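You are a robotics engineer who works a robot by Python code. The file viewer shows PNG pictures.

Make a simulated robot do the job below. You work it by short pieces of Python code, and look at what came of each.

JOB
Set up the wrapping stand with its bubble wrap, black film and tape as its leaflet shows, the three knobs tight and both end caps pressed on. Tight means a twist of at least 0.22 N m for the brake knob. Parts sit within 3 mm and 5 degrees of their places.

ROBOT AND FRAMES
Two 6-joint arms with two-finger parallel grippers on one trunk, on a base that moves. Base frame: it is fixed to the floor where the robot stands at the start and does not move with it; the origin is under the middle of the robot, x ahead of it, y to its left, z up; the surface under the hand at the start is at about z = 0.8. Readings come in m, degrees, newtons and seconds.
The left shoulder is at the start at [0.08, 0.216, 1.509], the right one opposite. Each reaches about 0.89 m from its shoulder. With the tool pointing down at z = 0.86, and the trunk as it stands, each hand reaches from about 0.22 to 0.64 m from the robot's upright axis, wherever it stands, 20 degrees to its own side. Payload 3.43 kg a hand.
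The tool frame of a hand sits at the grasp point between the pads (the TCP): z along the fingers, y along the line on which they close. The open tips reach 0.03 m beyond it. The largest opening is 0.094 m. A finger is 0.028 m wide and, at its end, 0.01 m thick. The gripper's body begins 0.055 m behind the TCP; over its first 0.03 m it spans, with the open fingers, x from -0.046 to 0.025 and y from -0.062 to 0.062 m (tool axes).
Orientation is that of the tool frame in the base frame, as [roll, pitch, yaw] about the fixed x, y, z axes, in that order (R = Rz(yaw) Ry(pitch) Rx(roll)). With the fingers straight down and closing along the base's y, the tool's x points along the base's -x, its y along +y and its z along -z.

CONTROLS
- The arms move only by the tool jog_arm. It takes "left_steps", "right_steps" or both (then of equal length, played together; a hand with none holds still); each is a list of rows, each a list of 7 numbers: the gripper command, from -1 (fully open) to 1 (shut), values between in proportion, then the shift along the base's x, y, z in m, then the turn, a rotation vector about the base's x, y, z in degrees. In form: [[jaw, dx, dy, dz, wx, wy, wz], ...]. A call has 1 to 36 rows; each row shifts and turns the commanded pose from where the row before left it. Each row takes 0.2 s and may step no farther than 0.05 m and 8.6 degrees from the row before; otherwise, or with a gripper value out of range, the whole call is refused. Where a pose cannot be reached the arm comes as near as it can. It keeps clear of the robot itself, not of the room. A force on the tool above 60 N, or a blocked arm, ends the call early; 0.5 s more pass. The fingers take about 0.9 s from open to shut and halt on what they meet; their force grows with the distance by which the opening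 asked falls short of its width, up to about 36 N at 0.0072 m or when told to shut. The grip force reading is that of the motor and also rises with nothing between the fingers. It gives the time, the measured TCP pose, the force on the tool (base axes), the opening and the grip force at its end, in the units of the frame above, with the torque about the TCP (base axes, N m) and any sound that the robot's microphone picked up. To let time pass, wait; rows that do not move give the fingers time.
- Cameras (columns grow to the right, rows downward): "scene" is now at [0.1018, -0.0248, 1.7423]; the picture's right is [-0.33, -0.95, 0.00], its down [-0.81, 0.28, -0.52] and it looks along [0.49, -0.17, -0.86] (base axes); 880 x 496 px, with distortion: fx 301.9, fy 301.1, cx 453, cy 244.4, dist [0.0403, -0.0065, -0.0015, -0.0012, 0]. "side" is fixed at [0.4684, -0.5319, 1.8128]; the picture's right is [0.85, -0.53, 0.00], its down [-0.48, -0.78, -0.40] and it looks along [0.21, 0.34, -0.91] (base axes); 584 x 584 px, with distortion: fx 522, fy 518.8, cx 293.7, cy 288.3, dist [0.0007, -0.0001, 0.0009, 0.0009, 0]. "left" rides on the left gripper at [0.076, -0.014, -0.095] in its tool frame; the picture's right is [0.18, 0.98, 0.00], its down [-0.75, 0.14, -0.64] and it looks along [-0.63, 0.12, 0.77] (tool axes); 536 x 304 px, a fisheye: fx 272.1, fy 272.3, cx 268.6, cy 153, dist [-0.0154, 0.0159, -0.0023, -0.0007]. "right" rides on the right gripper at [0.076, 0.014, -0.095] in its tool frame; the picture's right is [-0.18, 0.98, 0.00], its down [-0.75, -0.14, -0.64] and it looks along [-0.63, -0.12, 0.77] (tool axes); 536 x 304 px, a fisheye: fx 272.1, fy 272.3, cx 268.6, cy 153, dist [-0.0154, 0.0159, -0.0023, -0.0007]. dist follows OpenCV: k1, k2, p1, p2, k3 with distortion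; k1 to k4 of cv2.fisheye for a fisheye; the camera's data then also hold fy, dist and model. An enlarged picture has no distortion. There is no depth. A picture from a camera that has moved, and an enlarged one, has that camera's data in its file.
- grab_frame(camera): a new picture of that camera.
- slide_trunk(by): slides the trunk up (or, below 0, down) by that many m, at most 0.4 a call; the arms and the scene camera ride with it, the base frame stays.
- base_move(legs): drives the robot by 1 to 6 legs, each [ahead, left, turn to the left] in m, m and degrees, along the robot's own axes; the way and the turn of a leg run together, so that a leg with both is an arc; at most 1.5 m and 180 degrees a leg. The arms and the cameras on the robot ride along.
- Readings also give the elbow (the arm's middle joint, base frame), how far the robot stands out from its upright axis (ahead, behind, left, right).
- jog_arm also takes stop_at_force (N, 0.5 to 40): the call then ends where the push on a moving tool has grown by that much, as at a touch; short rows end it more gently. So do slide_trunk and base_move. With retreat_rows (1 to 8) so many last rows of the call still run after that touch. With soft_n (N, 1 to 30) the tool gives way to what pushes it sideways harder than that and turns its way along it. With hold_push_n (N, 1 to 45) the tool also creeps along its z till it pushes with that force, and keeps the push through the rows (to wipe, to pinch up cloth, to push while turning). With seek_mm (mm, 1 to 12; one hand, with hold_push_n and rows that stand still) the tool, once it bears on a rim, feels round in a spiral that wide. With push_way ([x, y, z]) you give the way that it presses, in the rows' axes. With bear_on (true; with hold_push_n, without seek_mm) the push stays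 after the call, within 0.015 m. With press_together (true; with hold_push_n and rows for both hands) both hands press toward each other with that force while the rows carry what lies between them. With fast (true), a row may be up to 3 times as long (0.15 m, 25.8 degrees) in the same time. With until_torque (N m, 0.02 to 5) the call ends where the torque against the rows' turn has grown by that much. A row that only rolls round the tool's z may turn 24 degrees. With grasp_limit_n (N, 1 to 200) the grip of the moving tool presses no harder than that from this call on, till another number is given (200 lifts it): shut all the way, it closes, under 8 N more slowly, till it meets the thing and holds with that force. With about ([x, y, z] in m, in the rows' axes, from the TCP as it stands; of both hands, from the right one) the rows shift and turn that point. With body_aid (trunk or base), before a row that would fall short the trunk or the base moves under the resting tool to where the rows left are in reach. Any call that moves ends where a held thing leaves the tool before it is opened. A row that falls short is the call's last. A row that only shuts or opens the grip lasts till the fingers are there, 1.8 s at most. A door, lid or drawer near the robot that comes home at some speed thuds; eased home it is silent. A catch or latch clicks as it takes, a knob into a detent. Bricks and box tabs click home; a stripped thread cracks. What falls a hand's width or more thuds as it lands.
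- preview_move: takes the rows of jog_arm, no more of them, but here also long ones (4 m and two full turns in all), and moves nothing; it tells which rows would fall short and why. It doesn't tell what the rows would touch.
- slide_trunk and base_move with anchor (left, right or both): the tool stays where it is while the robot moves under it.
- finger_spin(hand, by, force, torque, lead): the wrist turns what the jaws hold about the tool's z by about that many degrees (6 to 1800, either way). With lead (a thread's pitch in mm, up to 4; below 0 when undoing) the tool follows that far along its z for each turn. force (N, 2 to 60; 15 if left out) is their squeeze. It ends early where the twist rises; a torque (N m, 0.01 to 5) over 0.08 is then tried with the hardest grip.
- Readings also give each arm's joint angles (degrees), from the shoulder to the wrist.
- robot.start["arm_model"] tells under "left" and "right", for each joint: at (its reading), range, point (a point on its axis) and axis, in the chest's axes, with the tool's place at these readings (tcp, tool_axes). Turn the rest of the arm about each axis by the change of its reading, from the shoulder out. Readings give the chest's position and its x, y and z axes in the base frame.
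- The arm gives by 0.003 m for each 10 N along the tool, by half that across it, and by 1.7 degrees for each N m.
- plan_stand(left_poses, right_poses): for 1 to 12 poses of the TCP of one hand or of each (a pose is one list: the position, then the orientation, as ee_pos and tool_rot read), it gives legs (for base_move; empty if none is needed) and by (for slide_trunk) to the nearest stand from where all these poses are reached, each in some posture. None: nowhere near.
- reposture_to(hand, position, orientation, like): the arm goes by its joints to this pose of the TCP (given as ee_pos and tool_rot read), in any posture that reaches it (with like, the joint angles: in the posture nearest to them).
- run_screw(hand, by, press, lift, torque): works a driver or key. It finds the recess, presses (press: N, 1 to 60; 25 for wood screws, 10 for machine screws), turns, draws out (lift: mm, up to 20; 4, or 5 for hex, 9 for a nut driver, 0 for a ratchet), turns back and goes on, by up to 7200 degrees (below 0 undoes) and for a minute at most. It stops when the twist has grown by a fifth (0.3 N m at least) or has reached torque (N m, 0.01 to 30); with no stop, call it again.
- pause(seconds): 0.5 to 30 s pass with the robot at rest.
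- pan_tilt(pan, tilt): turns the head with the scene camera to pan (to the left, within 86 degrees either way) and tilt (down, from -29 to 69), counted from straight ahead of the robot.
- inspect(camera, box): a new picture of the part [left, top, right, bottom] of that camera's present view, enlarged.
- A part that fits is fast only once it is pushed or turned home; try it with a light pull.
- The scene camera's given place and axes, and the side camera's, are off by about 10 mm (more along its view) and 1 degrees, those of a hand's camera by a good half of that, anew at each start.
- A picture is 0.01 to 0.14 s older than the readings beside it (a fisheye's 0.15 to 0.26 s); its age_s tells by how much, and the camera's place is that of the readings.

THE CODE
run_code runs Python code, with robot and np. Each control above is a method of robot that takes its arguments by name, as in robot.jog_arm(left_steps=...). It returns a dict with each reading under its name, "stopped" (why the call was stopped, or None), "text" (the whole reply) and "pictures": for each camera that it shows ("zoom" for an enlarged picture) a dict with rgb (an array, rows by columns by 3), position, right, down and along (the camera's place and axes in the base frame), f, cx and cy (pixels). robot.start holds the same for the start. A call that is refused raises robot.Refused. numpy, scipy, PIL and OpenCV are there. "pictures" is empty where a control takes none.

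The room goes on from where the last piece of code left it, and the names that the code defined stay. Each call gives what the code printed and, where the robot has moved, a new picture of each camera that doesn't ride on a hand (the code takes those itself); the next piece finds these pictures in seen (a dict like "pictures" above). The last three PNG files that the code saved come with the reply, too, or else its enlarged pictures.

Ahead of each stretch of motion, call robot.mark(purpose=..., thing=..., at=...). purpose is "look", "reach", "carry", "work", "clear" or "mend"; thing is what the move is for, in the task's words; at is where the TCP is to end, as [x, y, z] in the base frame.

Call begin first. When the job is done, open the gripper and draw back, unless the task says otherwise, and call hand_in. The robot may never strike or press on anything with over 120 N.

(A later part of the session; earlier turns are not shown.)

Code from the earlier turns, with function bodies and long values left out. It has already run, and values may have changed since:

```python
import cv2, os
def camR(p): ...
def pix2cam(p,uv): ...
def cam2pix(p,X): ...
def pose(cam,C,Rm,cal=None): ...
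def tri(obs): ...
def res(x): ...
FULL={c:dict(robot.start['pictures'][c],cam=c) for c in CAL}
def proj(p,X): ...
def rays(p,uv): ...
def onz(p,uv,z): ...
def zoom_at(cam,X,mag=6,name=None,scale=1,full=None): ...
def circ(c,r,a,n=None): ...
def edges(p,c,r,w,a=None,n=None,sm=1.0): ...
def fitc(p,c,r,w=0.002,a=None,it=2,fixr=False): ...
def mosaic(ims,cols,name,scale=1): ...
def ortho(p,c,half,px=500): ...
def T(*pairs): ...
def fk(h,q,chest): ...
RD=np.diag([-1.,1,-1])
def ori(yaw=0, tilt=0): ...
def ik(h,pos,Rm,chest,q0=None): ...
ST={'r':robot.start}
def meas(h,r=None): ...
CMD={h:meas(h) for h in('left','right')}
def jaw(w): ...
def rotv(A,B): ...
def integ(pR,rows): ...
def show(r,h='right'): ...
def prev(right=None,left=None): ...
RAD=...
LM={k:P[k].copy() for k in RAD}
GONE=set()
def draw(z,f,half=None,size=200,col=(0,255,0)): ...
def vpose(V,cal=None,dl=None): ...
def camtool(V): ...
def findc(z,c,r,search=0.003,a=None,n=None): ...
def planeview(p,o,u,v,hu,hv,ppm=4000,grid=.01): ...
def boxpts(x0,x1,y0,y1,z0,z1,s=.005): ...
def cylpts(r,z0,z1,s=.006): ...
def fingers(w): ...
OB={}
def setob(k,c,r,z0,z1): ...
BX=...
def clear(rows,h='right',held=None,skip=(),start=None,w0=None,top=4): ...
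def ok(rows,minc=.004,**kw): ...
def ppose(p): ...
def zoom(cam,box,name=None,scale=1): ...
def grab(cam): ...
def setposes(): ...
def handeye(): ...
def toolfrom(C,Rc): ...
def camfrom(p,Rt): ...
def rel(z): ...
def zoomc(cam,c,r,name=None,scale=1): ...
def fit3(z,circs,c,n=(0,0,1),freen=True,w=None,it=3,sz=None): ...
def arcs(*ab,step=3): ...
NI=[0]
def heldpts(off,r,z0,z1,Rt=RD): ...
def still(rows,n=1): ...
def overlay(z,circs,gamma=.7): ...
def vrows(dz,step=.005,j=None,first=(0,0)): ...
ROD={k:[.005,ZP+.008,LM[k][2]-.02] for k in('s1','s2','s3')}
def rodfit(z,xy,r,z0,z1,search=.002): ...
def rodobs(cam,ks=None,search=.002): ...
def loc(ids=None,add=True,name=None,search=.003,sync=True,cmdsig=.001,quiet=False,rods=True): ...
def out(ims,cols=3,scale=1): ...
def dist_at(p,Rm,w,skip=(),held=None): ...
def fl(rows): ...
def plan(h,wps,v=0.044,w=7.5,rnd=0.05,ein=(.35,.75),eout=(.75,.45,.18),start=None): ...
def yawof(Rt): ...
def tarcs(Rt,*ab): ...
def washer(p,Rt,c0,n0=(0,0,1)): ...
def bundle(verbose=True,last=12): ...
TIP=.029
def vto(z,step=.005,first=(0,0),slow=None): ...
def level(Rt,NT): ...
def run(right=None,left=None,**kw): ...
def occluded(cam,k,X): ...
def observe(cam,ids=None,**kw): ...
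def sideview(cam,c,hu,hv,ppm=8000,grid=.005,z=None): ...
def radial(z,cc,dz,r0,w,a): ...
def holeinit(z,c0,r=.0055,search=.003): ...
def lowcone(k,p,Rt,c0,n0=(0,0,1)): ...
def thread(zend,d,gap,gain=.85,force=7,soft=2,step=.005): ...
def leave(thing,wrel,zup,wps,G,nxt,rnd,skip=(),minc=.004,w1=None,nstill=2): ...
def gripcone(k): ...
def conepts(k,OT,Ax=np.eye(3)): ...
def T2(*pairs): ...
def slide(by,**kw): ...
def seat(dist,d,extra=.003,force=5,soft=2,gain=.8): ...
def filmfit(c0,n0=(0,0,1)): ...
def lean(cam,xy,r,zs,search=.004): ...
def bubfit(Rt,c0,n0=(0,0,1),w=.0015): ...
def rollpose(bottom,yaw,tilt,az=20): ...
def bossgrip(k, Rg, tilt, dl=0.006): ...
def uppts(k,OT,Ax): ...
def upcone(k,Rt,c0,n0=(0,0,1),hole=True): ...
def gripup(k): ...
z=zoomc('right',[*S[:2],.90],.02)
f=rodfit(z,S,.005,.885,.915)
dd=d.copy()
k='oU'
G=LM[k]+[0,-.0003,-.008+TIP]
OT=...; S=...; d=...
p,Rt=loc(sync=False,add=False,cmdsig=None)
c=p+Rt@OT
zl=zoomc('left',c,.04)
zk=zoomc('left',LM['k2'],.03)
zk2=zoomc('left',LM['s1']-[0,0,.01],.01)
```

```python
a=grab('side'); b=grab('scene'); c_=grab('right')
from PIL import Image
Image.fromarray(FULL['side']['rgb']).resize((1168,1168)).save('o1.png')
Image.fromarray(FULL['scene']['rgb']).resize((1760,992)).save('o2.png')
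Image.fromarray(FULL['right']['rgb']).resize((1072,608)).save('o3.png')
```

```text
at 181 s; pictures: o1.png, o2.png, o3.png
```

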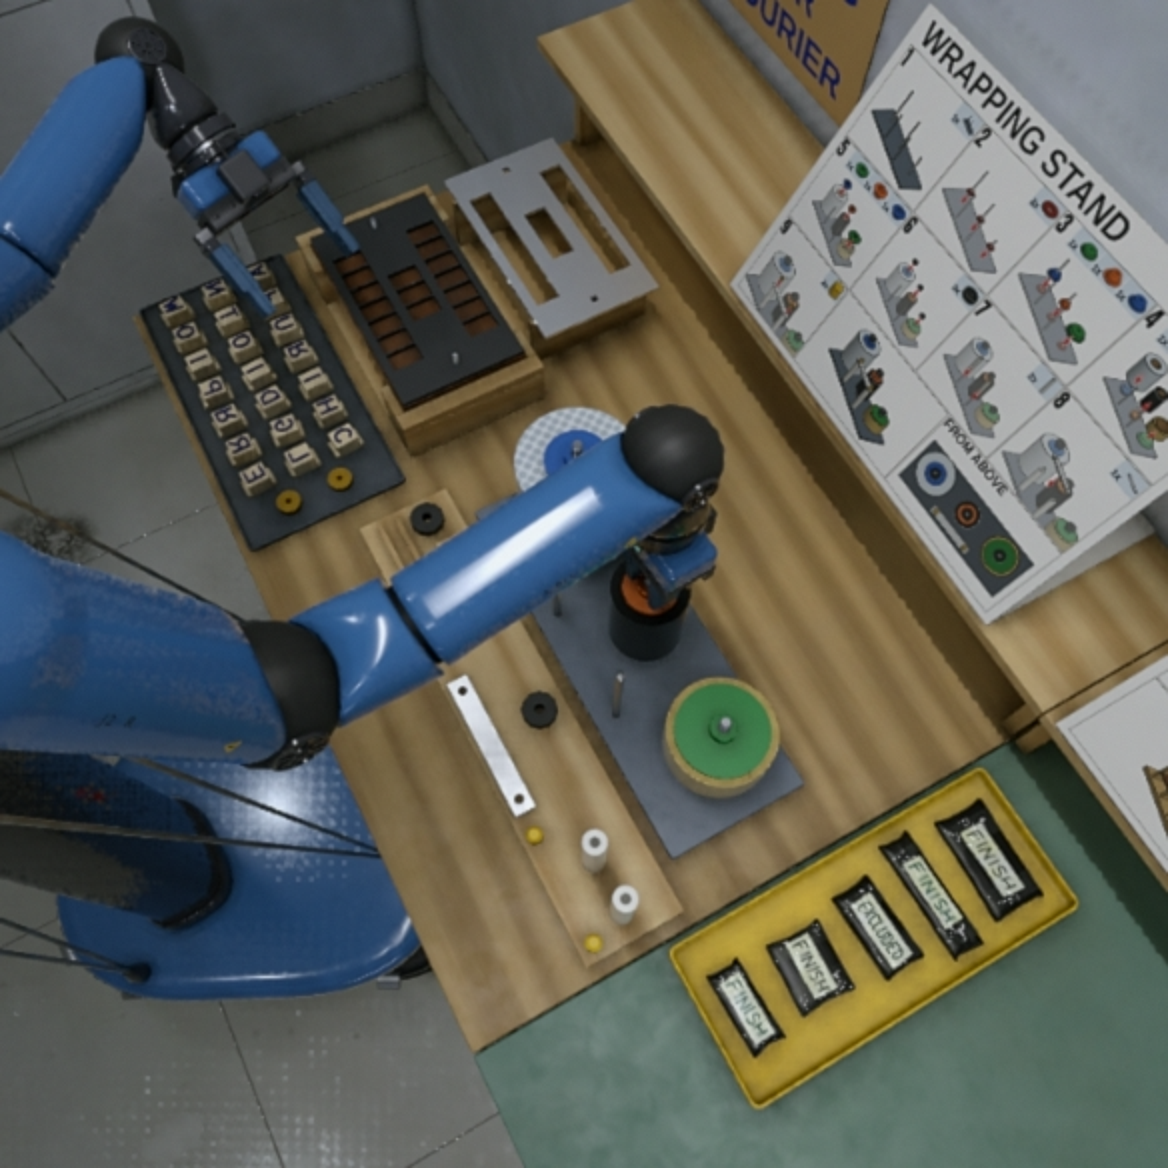

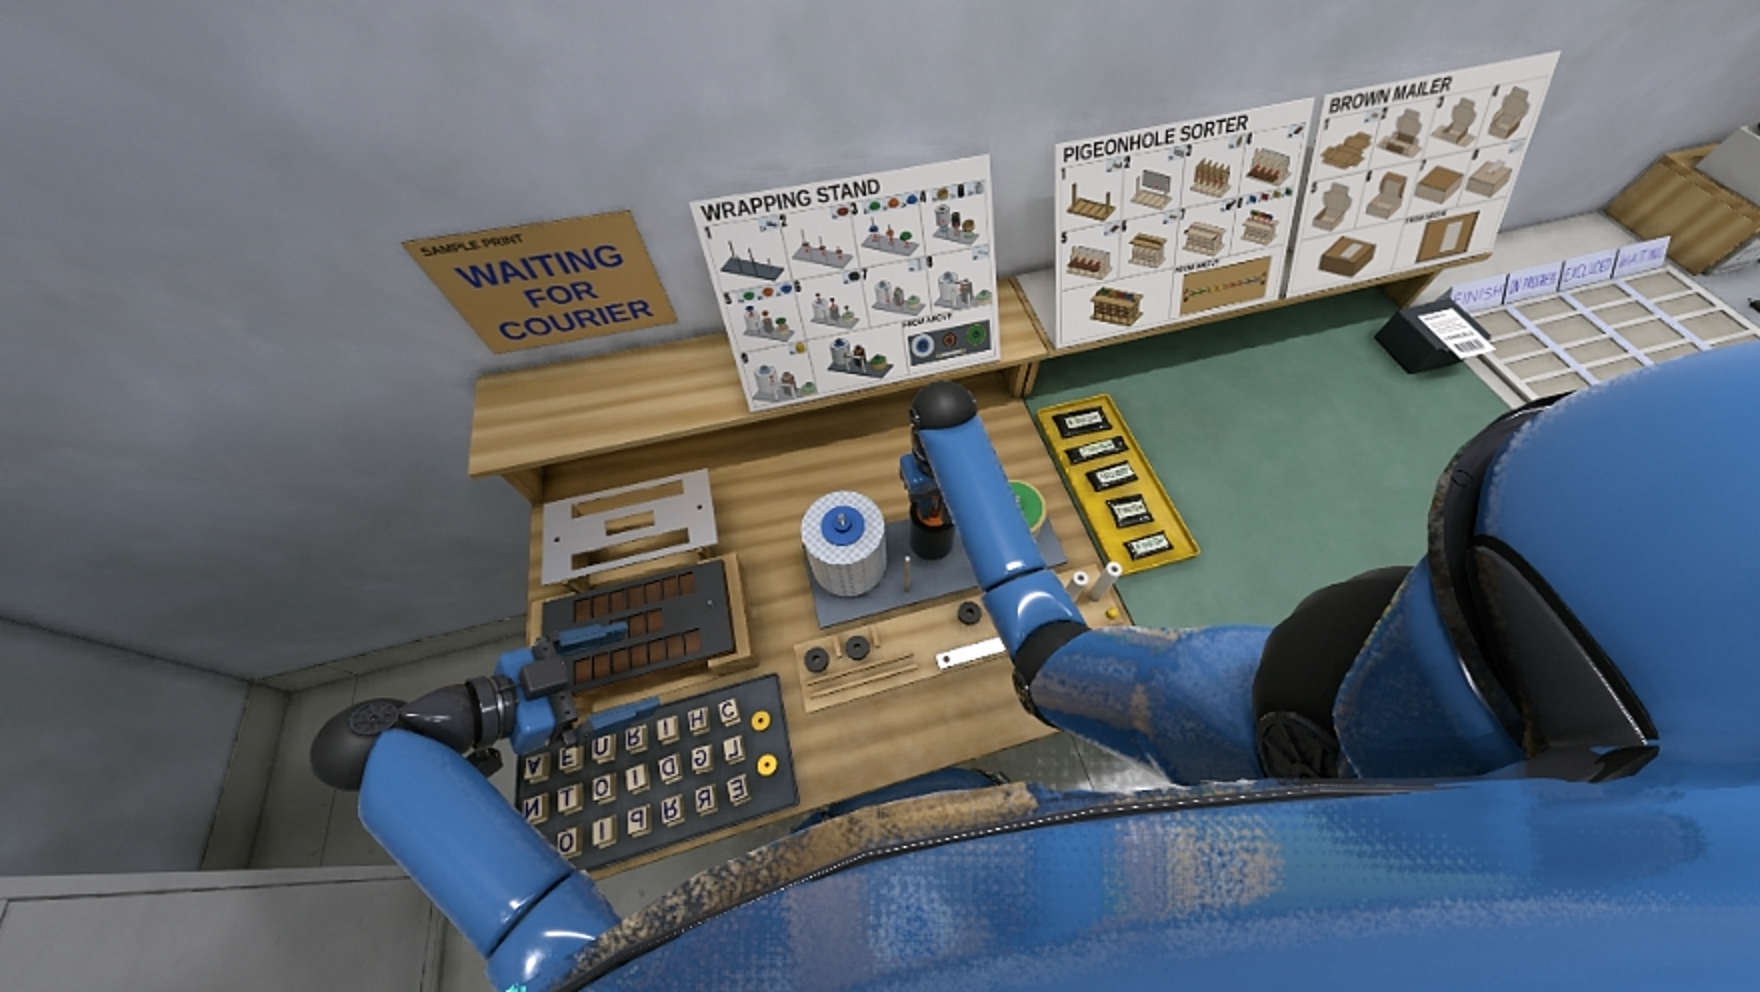

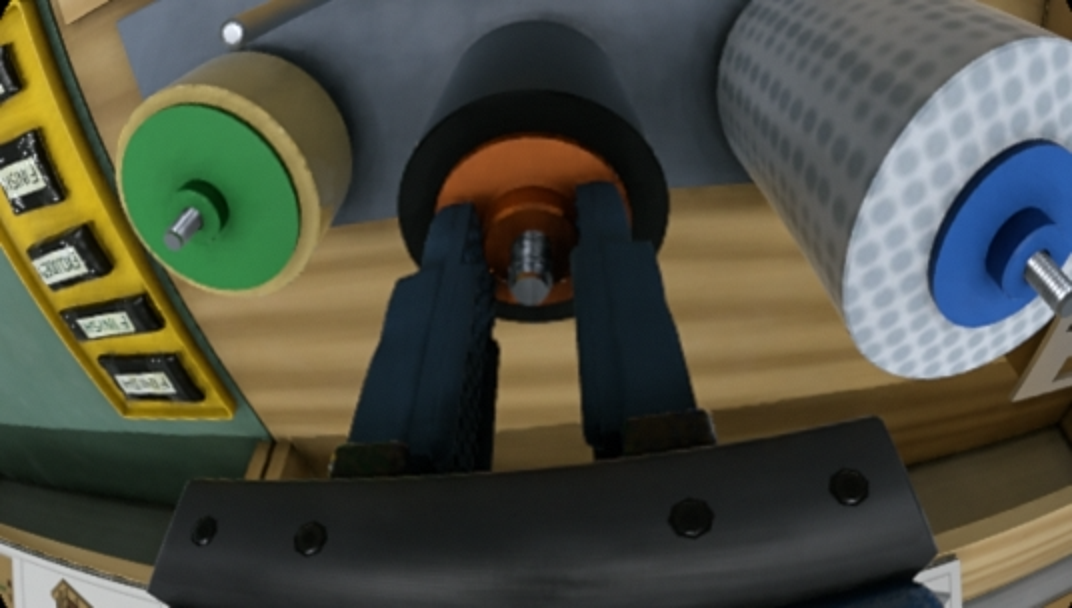

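```python
z1=zoom('side',[425,115,500,190]); z2=zoom('side',[365,110,440,185]); z3=zoom('side',[400,155,475,230]); z4=zoom('side',[460,160,535,235]); z5=zoom('side',[490,205,575,290]); z6=zoom('side',[445,215,525,300])
out([cv2.resize(z['rgb'],(584,584)) for z in(z1,z4,z5,z2,z3,z6)],3)
```

```text
at 181 s; pictures: o61.png
```

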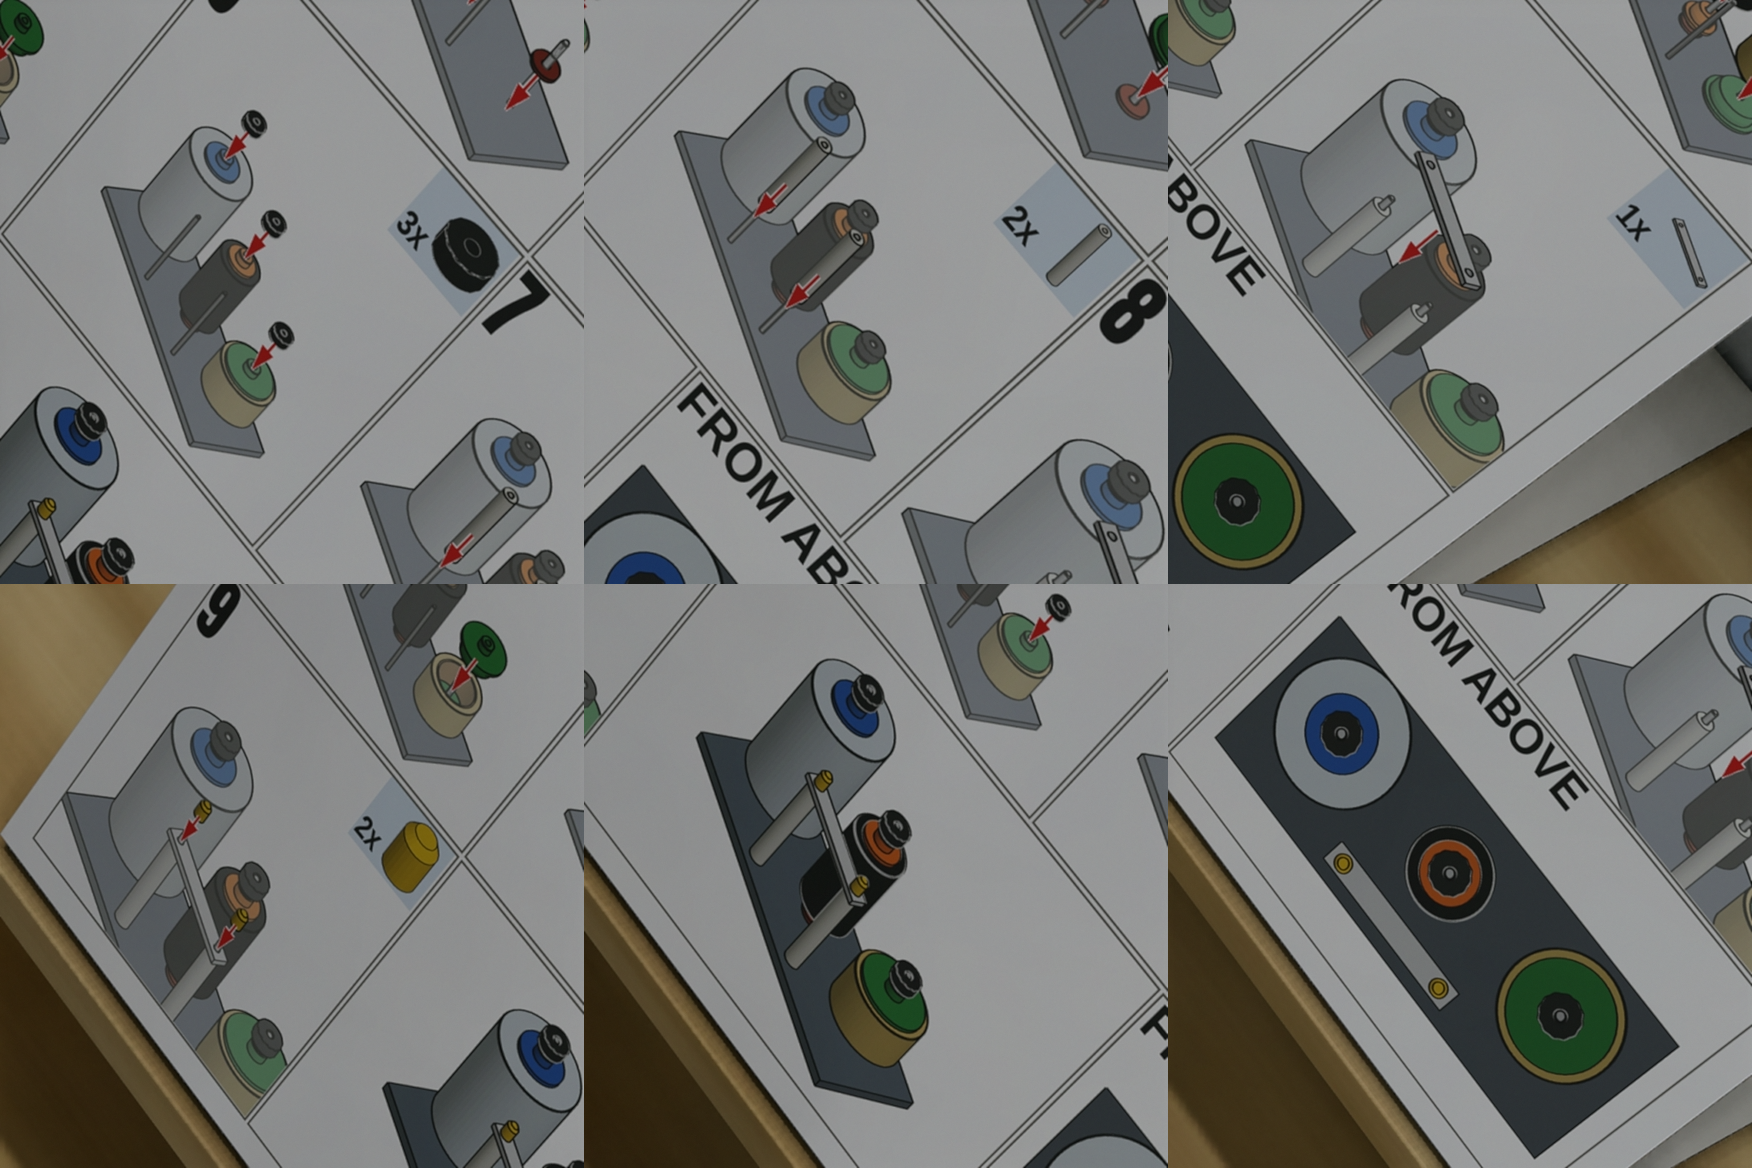

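```python
CMD['right']=(p.copy(),Rt)
setob('st2',LM['s2'],.026,.9306,.9346); setob('st2',LM['s2'],.013,.9346,.9446); ROD['s2'][1]=2
print(OB['st2'])
for k in('k1','k2','k3'): OB[k]=[(LM[k][:2].copy(),.018,.8,.8236)]
G=np.array([LM['k1'][0],LM['k1'][1]-.0003,.8465])
good=leave('orange upper cone',.04,.992,[([.62,-.17,1.0],RD,jaw(.048)),([G[0],G[1],.93],RD,None),([G[0],G[1],.875],RD,None,.035),(G,RD,None,.014)],G,'knob',rnd=[.02,.06,.04,0],skip=('rail4','rail1'),minc=.003)
if good:
    print(dist_at(G,RD,.048)); p,Rt=loc(sync=False,add=False)
```

```text
[(array([ 0.7204, -0.2513]), 0.026, 0.8126, 0.8466), (array([ 0.7204, -0.2513]), 0.0375, 0.8306, 0.9306), (array([ 0.7204, -0.2513]), 0.026, 0.9306, 0.9346), (array([ 0.7204, -0.2513]), 0.013, 0.9346, 0.9446)]
15 rows; clearance mm: [('s2', 2, 1), ('k1', 6, 11), ('st2', 7, 0), ('k2', 9, 11)]
preview: every row is in reach
NOT MOVED
at 181 s; pictures: scene, side
```

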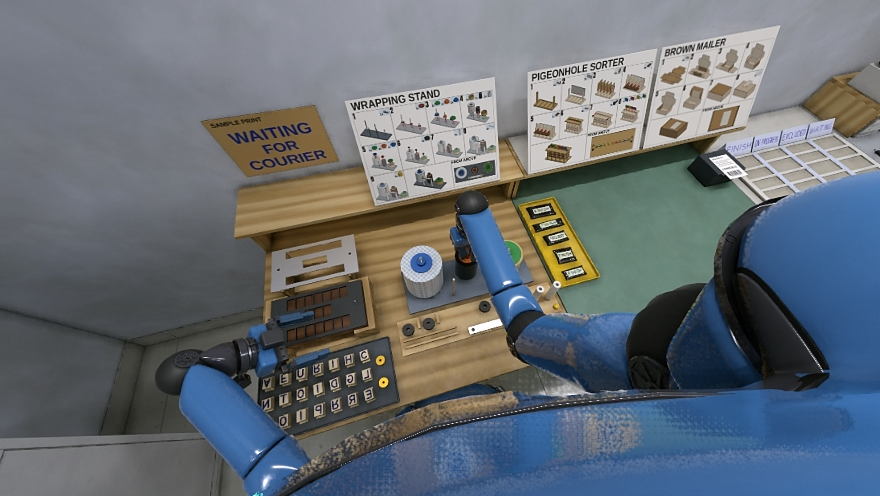

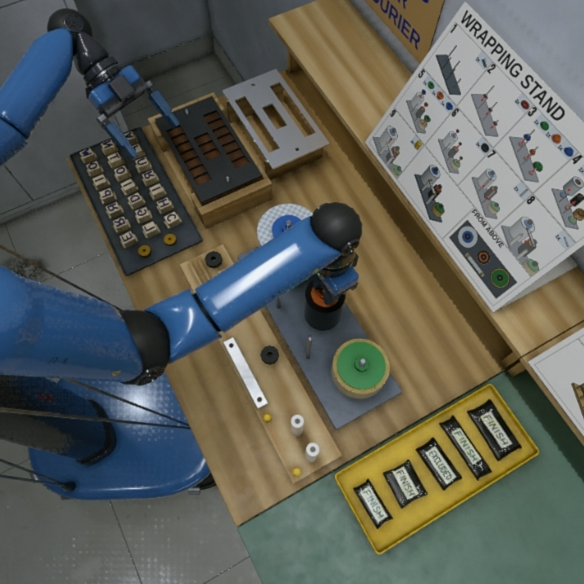

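```python
good=leave('orange upper cone',.04,1.005,[([.62,-.17,1.005],RD,jaw(.048)),([G[0],G[1],.93],RD,None),([G[0],G[1],.875],RD,None,.035),(G,RD,None,.014)],G,'knob',rnd=[.018,.06,.04,0],skip=('rail4','rail1'),minc=.004)
if good:
    print(dist_at(G,RD,.048)); p,Rt=loc(sync=False,add=False)
    z=zoomc('right',LM['k1'],.03); out([z['rgb'],cv2.resize(FULL['right']['rgb'],(1072,608))],2)
```

```text
16 rows; clearance mm: [('k1', 6, 12), ('st2', 7, 0), ('k2', 9, 12), ('s2', 10, 1)]
preview: every row is in reach
t=181.3 right pos=[ 0.7234 -0.2519  0.9673] err=[ 1.7967 -0.646   0.8318] rerr=[-0.  -0.1  0. ] F=[0.7, 0.3, -0.2] T=[-0.03, -0.03, 0.01] w=0.0401 g=0.1 chestz=1.507 stop=None
    ["right joints allow a turn about the tool's z of: [170.0, -170.0]"]
t=184.6 right pos=[ 0.5952 -0.02    0.8476] err=[-0.0855  0.4773  1.1   ] rerr=[ 0.1 -0.2  0. ] F=[0.4, -0.6, 0.2] T=[0.05, 0.01, 0.02] w=0.0479 g=0.0 chestz=1.507 stop=None
    ["right joints allow a turn about the tool's z of: [130.0, -210.0]"]
[('rail4', np.float64(1.5)), ('k1', np.float64(5.8)), ('k2', np.float64(9.4))]
loc [ 0.5953 -0.0201  0.8466] sd [0.16 0.1  0.22] cmd-vis [ 0.  -0.4 -0.1] [-0.12  0.15  0.18] read-vis [-0.1  0.1  1. ] k1:0.02 k2:0.03 | rods p1:0.00 p1:0.00 p2:-0.08
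at 185 s; pictures: scene, side
```

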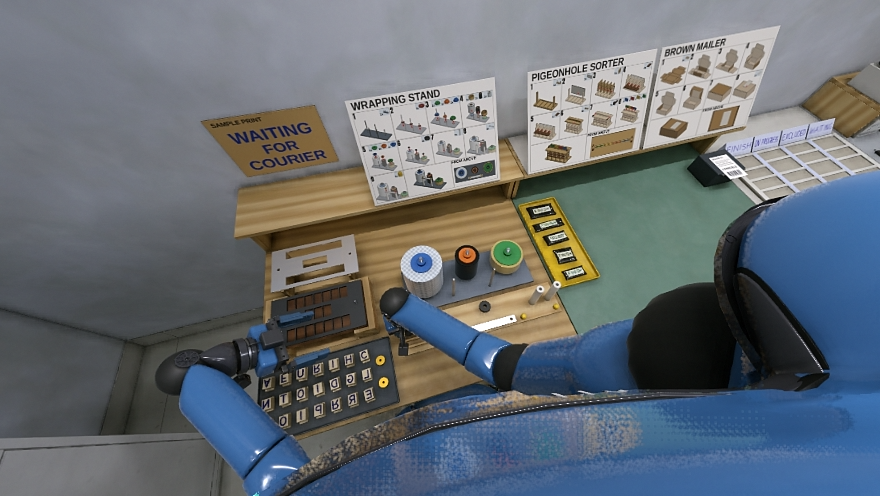

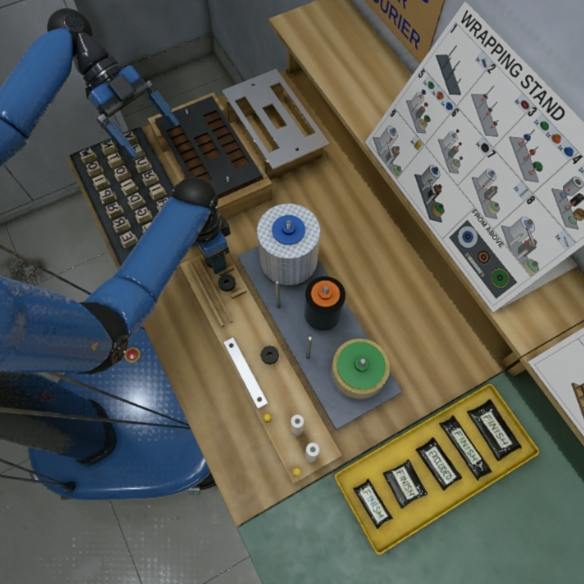

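```python
br=lambda im,g=.6:(255*(im/255.)**g).astype(np.uint8)
grab('right'); z=zoomc('right',LM['k1'],.034); grab('left'); zl=zoomc('left',[LM['k1'][0],LM['k1'][1],.82],.04)
out([cv2.resize(br(z['rgb']),(600,600)),cv2.resize(br(zl['rgb'][::-1,::-1]),(600,600))],2)
print(NI)
```

```text
[63]
at 185 s; pictures: o63.png
```

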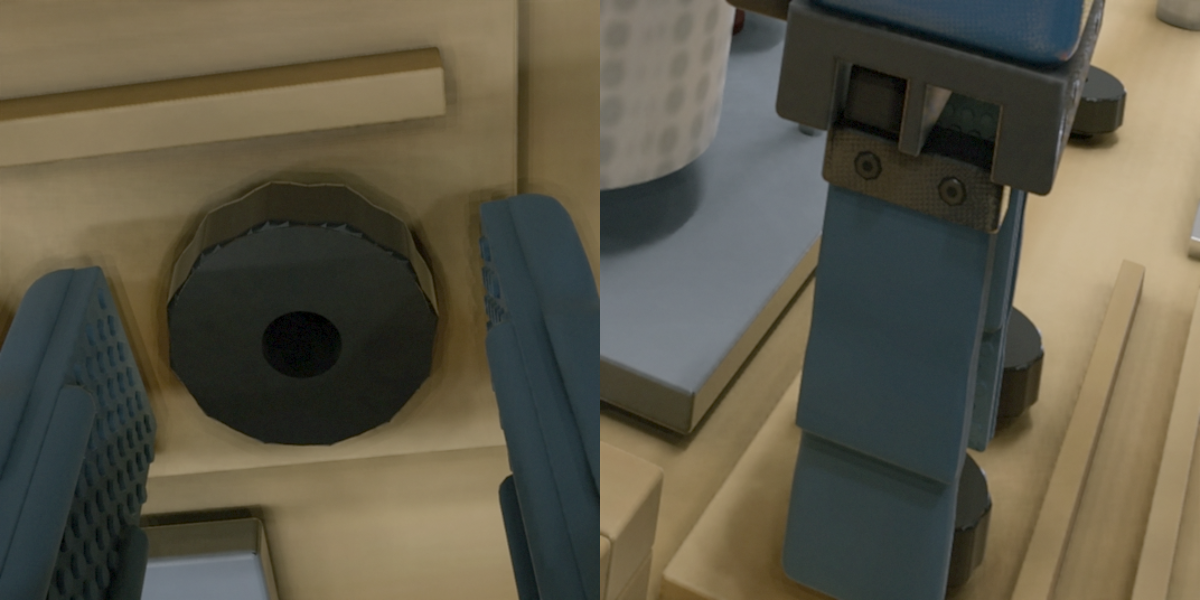

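```python
robot.mark(purpose='reach',thing='knob',at=[float(G[0]),float(G[1]),.8453])
r=run([[1.,0.,-.0002,-.0012,0,0,0],[1.,0.,0,0,0,0,0],[1.,0,0,0,0,0,0],[1.,0,0,0,0,0,0]])
GONE.add('k1')
p,Rt=loc(sync=False,add=False)
z=zoomc('right',LM['k1'],.024); f=findc(z,LM['k1'],.0053,.002); print(f['c'],f['r'],f['inl'])
c=holeinit(z,LM['k1'],.0053,.002); print('hole',c,'in tool',(c-p)@Rt*1000)
out([br(z['rgb'])])
```

```text
t=185.7 right pos=[ 0.5966 -0.0211  0.8469] err=[ 1.3145 -0.4227  1.6   ] rerr=[-0.  -0.2 -0. ] F=[-0.4, -0.7, 1.4] T=[-0.05, -0.01, 0.01] w=0.0336 g=36.0 chestz=1.507 stop=None
    ["right joints allow a turn about the tool's z of: [130.0, -210.0]"]
loc [ 0.5948 -0.0211  0.8456] sd [0.4  0.47 0.76] cmd-vis [ 0.4  0.4 -0.3] [-0.01  0.15  0.09] read-vis [ 1.8 -0.   1.3]  | rods p1:0.02 p1:0.02 p2:-0.11
[ 0.5951 -0.0208  0.8235] 0.005391446621478713 0.9666666666666667
hole [ 0.595  -0.0208  0.8236] in tool [-0.1244  0.2644 21.9698]
at 186 s; pictures: scene, side, o64.png
```

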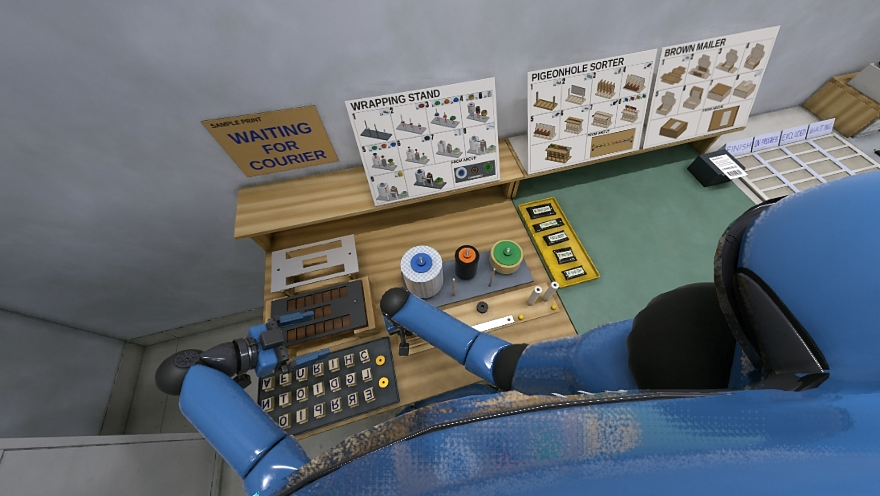

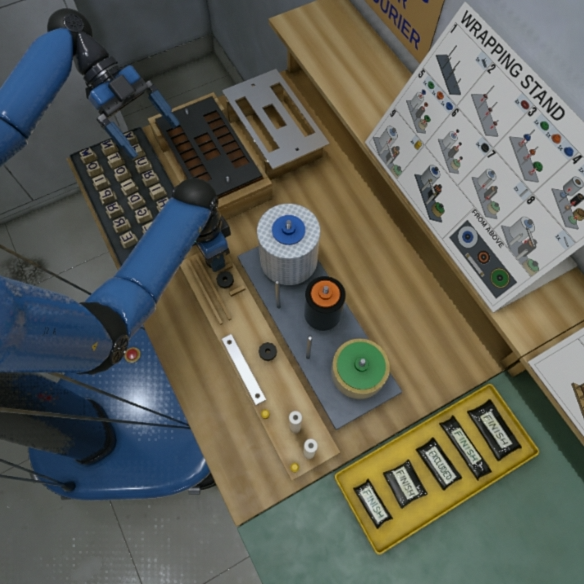

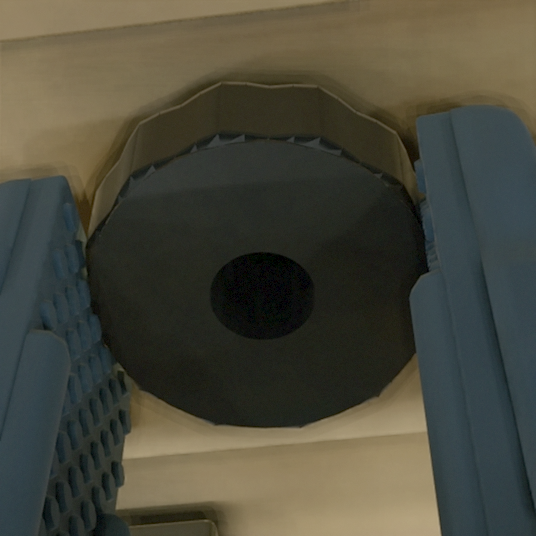

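```python
KT=(c-p)@Rt  # knob hole (top) in tool
grab('side'); OLD={k:LM[k].copy() for k in LM}; NEW={}
ims=[]
for k in('k2','k3','r1','r2','h1','h2','s1','s2','s3','p1','p2'):
    sh=np.array([0,.0075,0]) if k[0] in 'krh' else np.zeros(3)
    z=zoomc('side',LM[k]+sh,.02); f=findc(z,LM[k]+sh,RAD[k],.004)
    if f is None: print(k,None); continue
    C,_=ppose(z); X=C+(f['c']-C)*((LM[k][2]-C[2])/(f['c'][2]-C[2])); NEW[k]=X
    print(k,X,((X-LM[k])*1000).round(1),round(f['r']*1000,2),round(f['inl'],2))
grab('left'); zl=zoomc('left',[.595,-.04,.82],.045)
out([cv2.resize(br(zl['rgb'][::-1,::-1]),(600,600)),cv2.resize(br(FULL['right']['rgb']),(1072,608))],2)
```

```text
k2 [ 0.5929 -0.0752  0.8236] [0.1 8.1 0. ] 5.33 0.96
k3 [ 0.5878 -0.258   0.8236] [0.3 8.2 0. ] 5.34 0.99
r1 [ 0.5559 -0.4102  0.9166] [0.5 6.9 0. ] 4.55 1.0
r2 [ 0.5528 -0.4631  0.9166] [0.5 7.  0. ] 4.59 1.0
h1 [ 0.5333 -0.1983  0.8124] [0.2 8.1 0. ] 4.97 0.99
h2 [ 0.526  -0.322   0.8123] [0.4 8.1 0. ] 5.0 1.0
s1 [ 0.7288 -0.1117  0.9869] [-0. -0.  0.] 3.94 0.84
s2 [ 0.7204 -0.2513  0.962 ] [-0.   0.1  0. ] 3.96 0.98
s3 [ 0.7122 -0.3891  0.9101] [0. 0. 0.] 3.96 1.0
p1 [ 0.657  -0.1854  0.9384] [-0.1  0.   0. ] 2.5 0.89
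p2 [ 0.6497 -0.3093  0.9384] [-0.  -0.1  0. ] 2.49 0.99
at 186 s; pictures: none, as the robot has not moved
```

View /workdir/runs/start0/o65.png

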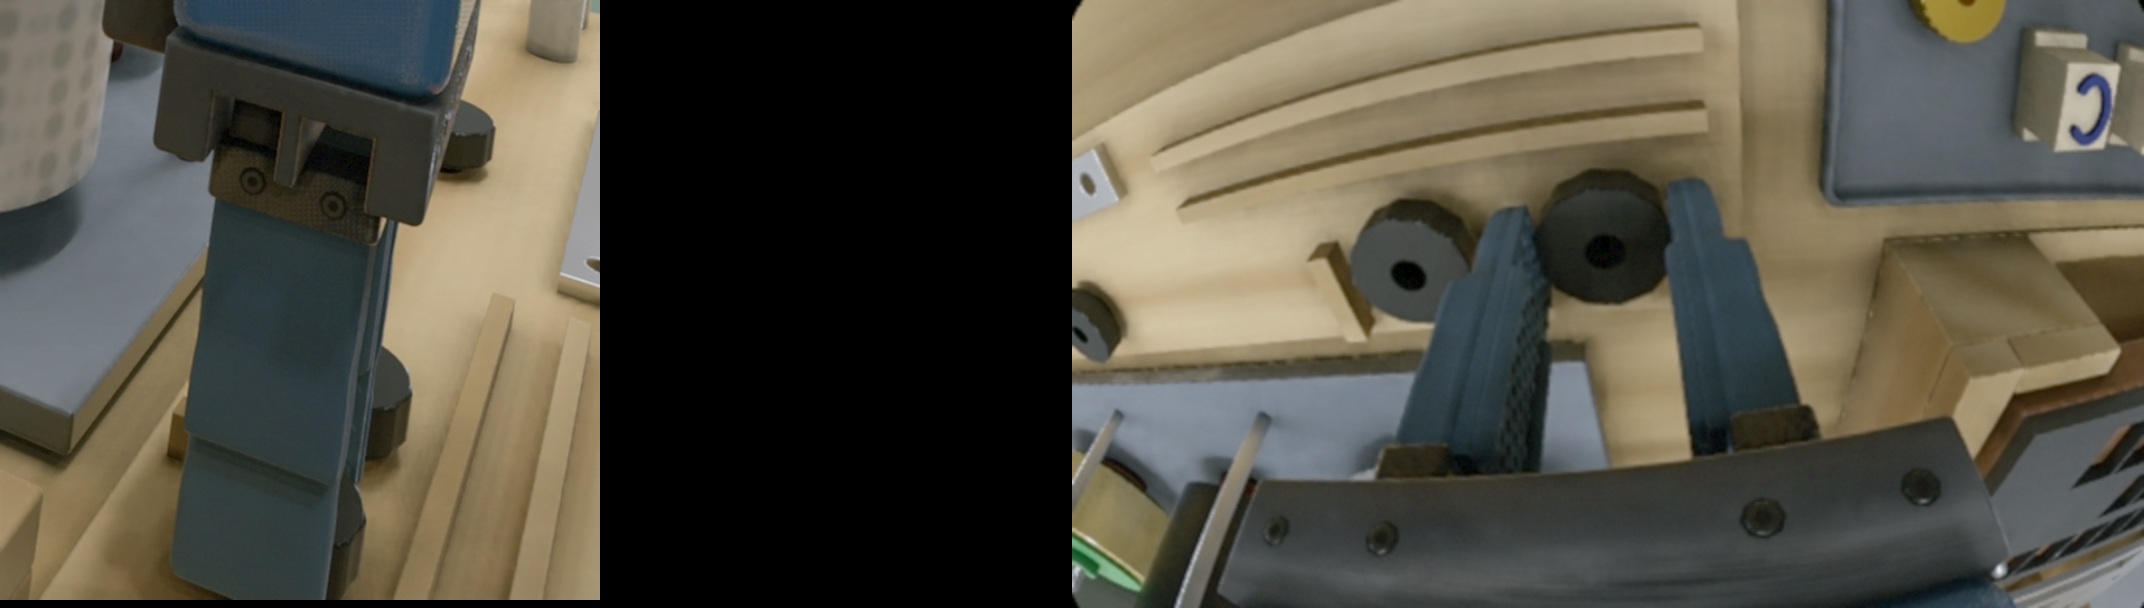

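```python
for k in('k2','k3','r1','r2','h1','h2'): LM[k]=NEW[k].copy()
for k in('k2','k3'): OB[k]=[(LM[k][:2].copy(),.018,.8,.8236)]
for k in('r1','r2'): OB[k]=[(LM[k][:2].copy(),.011,.8,.9166)]
SH=np.array([.0003,.0081,0])
OB['c1']=[(np.array([.5203,-.358]),.007,.8,.824)]; OB['c2']=[(np.array([.5163,-.469]),.007,.8,.824)]
for k in('bar','rail1','rail2','rail3','rail4'):
    o,a,b,cc=BX[k]; BX[k]=(o+SH,a,b,(.8,.817) if 'rail' in k else cc)
OB.pop('k1',None)
KN=np.vstack([cylpts(.018,KT[2],KT[2]+.012),cylpts(.009,KT[2]+.012,KT[2]+.017)])
CMD['right']=(p.copy(),Rt)
def tcp_for(top,gap,KT,R=RD):  # TCP so that the knob's bottom is gap above 'top'
    return np.array([top[0],top[1],top[2]+gap+.017])-R@KT
H=tcp_for(LM['s1'],.008,KT); print(H)
rows=still(plan('right',[([p[0],p[1],.90],RD,None,.03),([.635,-.045,1.05],RD),([H[0],H[1],1.056],RD),(H,RD,None,.012)],rnd=[.03,.05,.018]),2)
if ok(rows,held=KN,skip=('rail4','rail1','k2')):
    robot.mark(purpose='carry',thing='knob',at=[float(x) for x in tcp_for(LM['s1'],-.003,KT)])
    run(rows); p,Rt=loc(sync=False,add=False)
    grab('left'); zl=zoomc('left',[LM['s1'][0],LM['s1'][1],.99],.035); z=zoomc('right',p+Rt@KT,.04)
    out([cv2.resize(br(zl['rgb'][::-1,::-1]),(600,600)),cv2.resize(br(z['rgb']),(600,600))],2)
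```

```text
[ 0.7286 -0.1119  1.0338]
14 rows; clearance mm: [('s1', 9, 12), ('st1', 25, 11), ('rail2', 28, 0), ('plate', 35, 0)]
preview: every row is in reach
t=188.6 right pos=[ 0.7328 -0.1135  1.0334] err=[ 4.1578 -1.6223 -0.4215] rerr=[-0.2  0.  -0.1] F=[0.6, -0.2, -0.6] T=[0.0, 0.02, 0.01] w=0.0336 g=36.4 chestz=1.507 stop=None
    ["right joints allow a turn about the tool's z of: [150.0, -190.0]"]
loc [ 0.7302 -0.1119  1.0336] sd [0.2  0.29 0.33] cmd-vis [-1.6  0.1  0.2] [ 0.14 -0.02  0.1 ] read-vis [ 2.6 -1.6 -0.2] s2:0.02 s3:0.02 | rods p2:-0.02 p2:-0.03 p2:0.03
at 189 s; pictures: scene, side, o66.png
```

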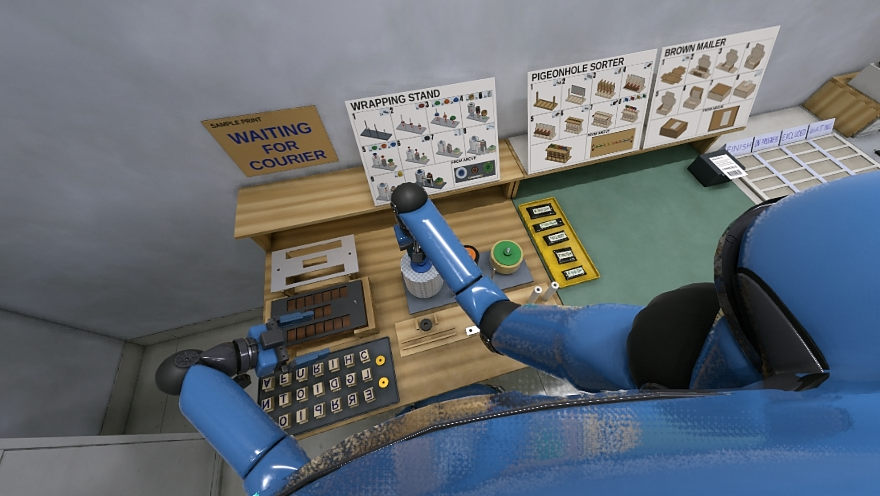

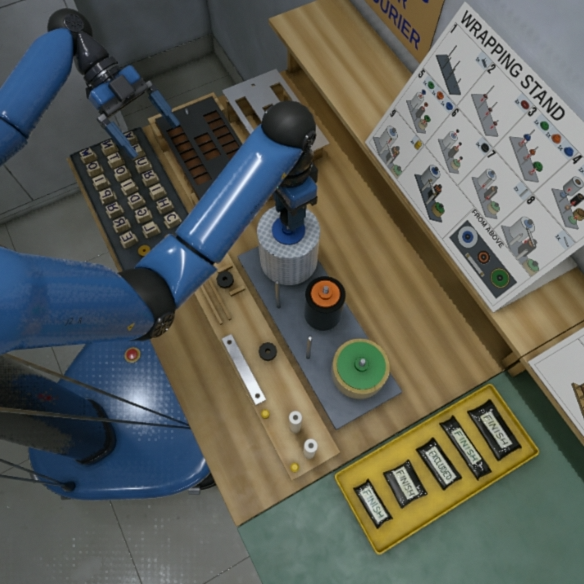

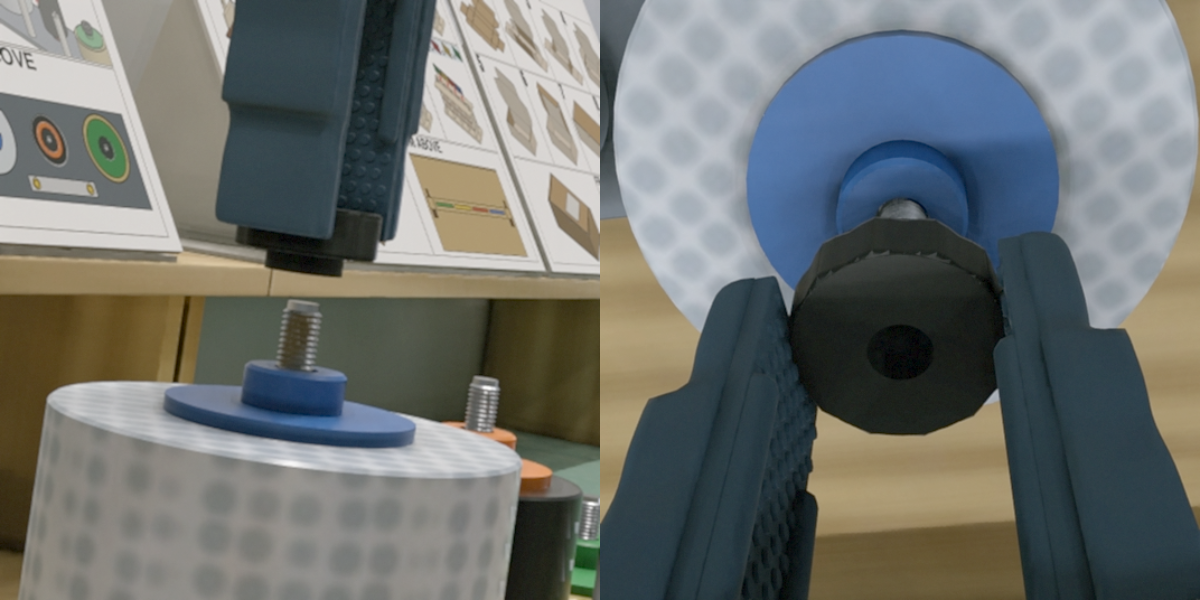

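```python
def knobhover(s,KT,rb=.010):
    p,Rt=ST['vis']; top=LM[s]; c0=p+Rt@KT
    grab('right'); z=zoomc('right',c0,.022); f=findc(z,c0,.0053,.002); C,_=ppose(z); X=C+(f['c']-C)*((c0[2]-C[2])/(f['c'][2]-C[2]))
    KTn=(X-p)@Rt; b=p+Rt@(KTn+[0,0,.017]); print('KT now',(KTn*1000).round(2),'r',round(f['r']*1000,2),f['inl'],'bottom-top',((b-top)*1000).round(2))
    grab('left'); zl=zoomc('left',[top[0],top[1],top[2]+.003],.025); C,_=ppose(zl); h=np.array([top[0]-C[0],top[1]-C[1],0]); h/=np.linalg.norm(h); u=np.array([-h[1],h[0],0])
    fa=rodfit(zl,top[:2],rb,b[2]+.0005,b[2]+.003,.003); fb=rodfit(zl,top[:2],.004,top[2]-.002,top[2]-.0005,.003); fc=rodfit(zl,top[:2],.005,top[2]-.012,top[2]-.004,.003)
    for n_,q in(('boss',fa),('pilot',fb),('thread',fc)):
        if q: print(n_,'mid',round(q['mid']*1000,2),'dw',round(q['dw']*1000,2),'q',round(q['q'],1))
    print('u',u,'predicted along u',round((b-top)@u*1000,2))
    return top-b,[cv2.resize(br(zl['rgb'][::-1,::-1]),(600,600))]+[cv2.resize(q['im'],(600,180)) for q in(fa,fb,fc) if q]
d,ims=knobhover('s1',KT); out(ims,2)
```

```text
KT now [-0.19  0.26 21.97] r 5.38 0.8888888888888888 bottom-top [ 1.6  -0.15  7.75]
boss mid 0.98 dw -0.36 q 71.9
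pilot mid -0.4 dw 0.72 q 0
thread mid -0.32 dw -0.48 q 8.6
u [0.9214 0.3886 0.    ] predicted along u 1.42
at 189 s; pictures: o67.png
```

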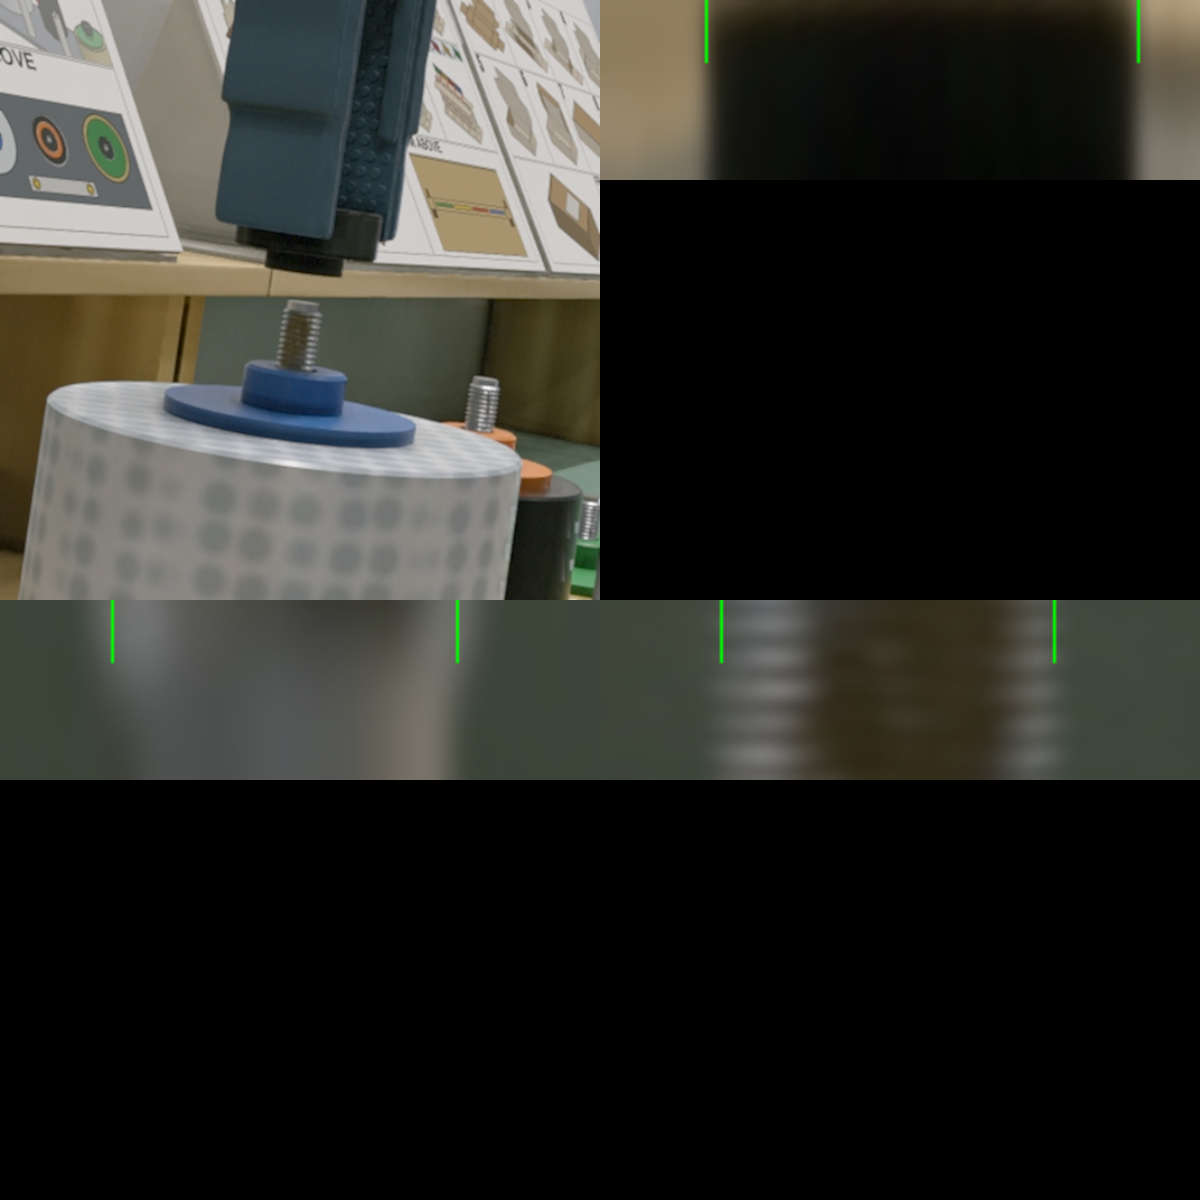

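```python
p,Rt=ST['vis']; CMD['right']=(p.copy(),CMD['right'][1])
rows=vrows(-.005,.005,first=np.array([-.0015,.00015])*.8)+vrows(-.003,.003)+vrows(-.018,.0015)
r=run(rows,stop_at_force=4,soft_n=2)
p,Rt=loc(sync=False,add=False,cmdsig=None); d,ims=knobhover('s1',KT); out(ims[:1]+[cv2.resize(br(zoomc('right',p+Rt@KT,.03)['rgb']),(600,600))],2)
```

```text
t=191.3 right pos=[ 0.7293 -0.1116  1.0149] err=[0.3004 0.2098 7.3232] rerr=[-0.1 -0.1 -0. ] F=[0.4, 1.3, 1.7] T=[-0.02, 0.01, -0.02] w=0.0336 g=35.9 chestz=1.5069 stop=stopped in row 11 (right hand): the force on the tool changed by as much as was asked; the commanded pose now lies on the row's line, as far along as the tool got
    ["right joints allow a turn about the tool's z of: [150.0, -190.0]", "stopped in row 11 (right hand): the force on the tool changed by as much as was asked; the commanded pose now lies on the row's line, as far along as the tool got"]
loc [ 0.7286 -0.1118  1.0149] sd [0.23 0.32 0.34] cmd-vis [ 0.2  0.9 -0. ] [-0.01 -0.07  0.12] read-vis [ 0.7  0.2 -0. ] s2:0.01 s3:0.02 | rods p2:0.01 p2:-0.03 p2:0.00
KT now [-0.32  0.22 21.97] r 5.2 0.4444444444444444 bottom-top [  0.18  -0.05 -10.92]
boss mid -0.2 dw -0.4 q 47.6
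pilot mid -2.18 dw -0.2 q 1.0
thread mid -1.56 dw 0.08 q 1.2
u [0.9214 0.3886 0.    ] predicted along u 0.14
at 191 s; pictures: scene, side, o68.png
```

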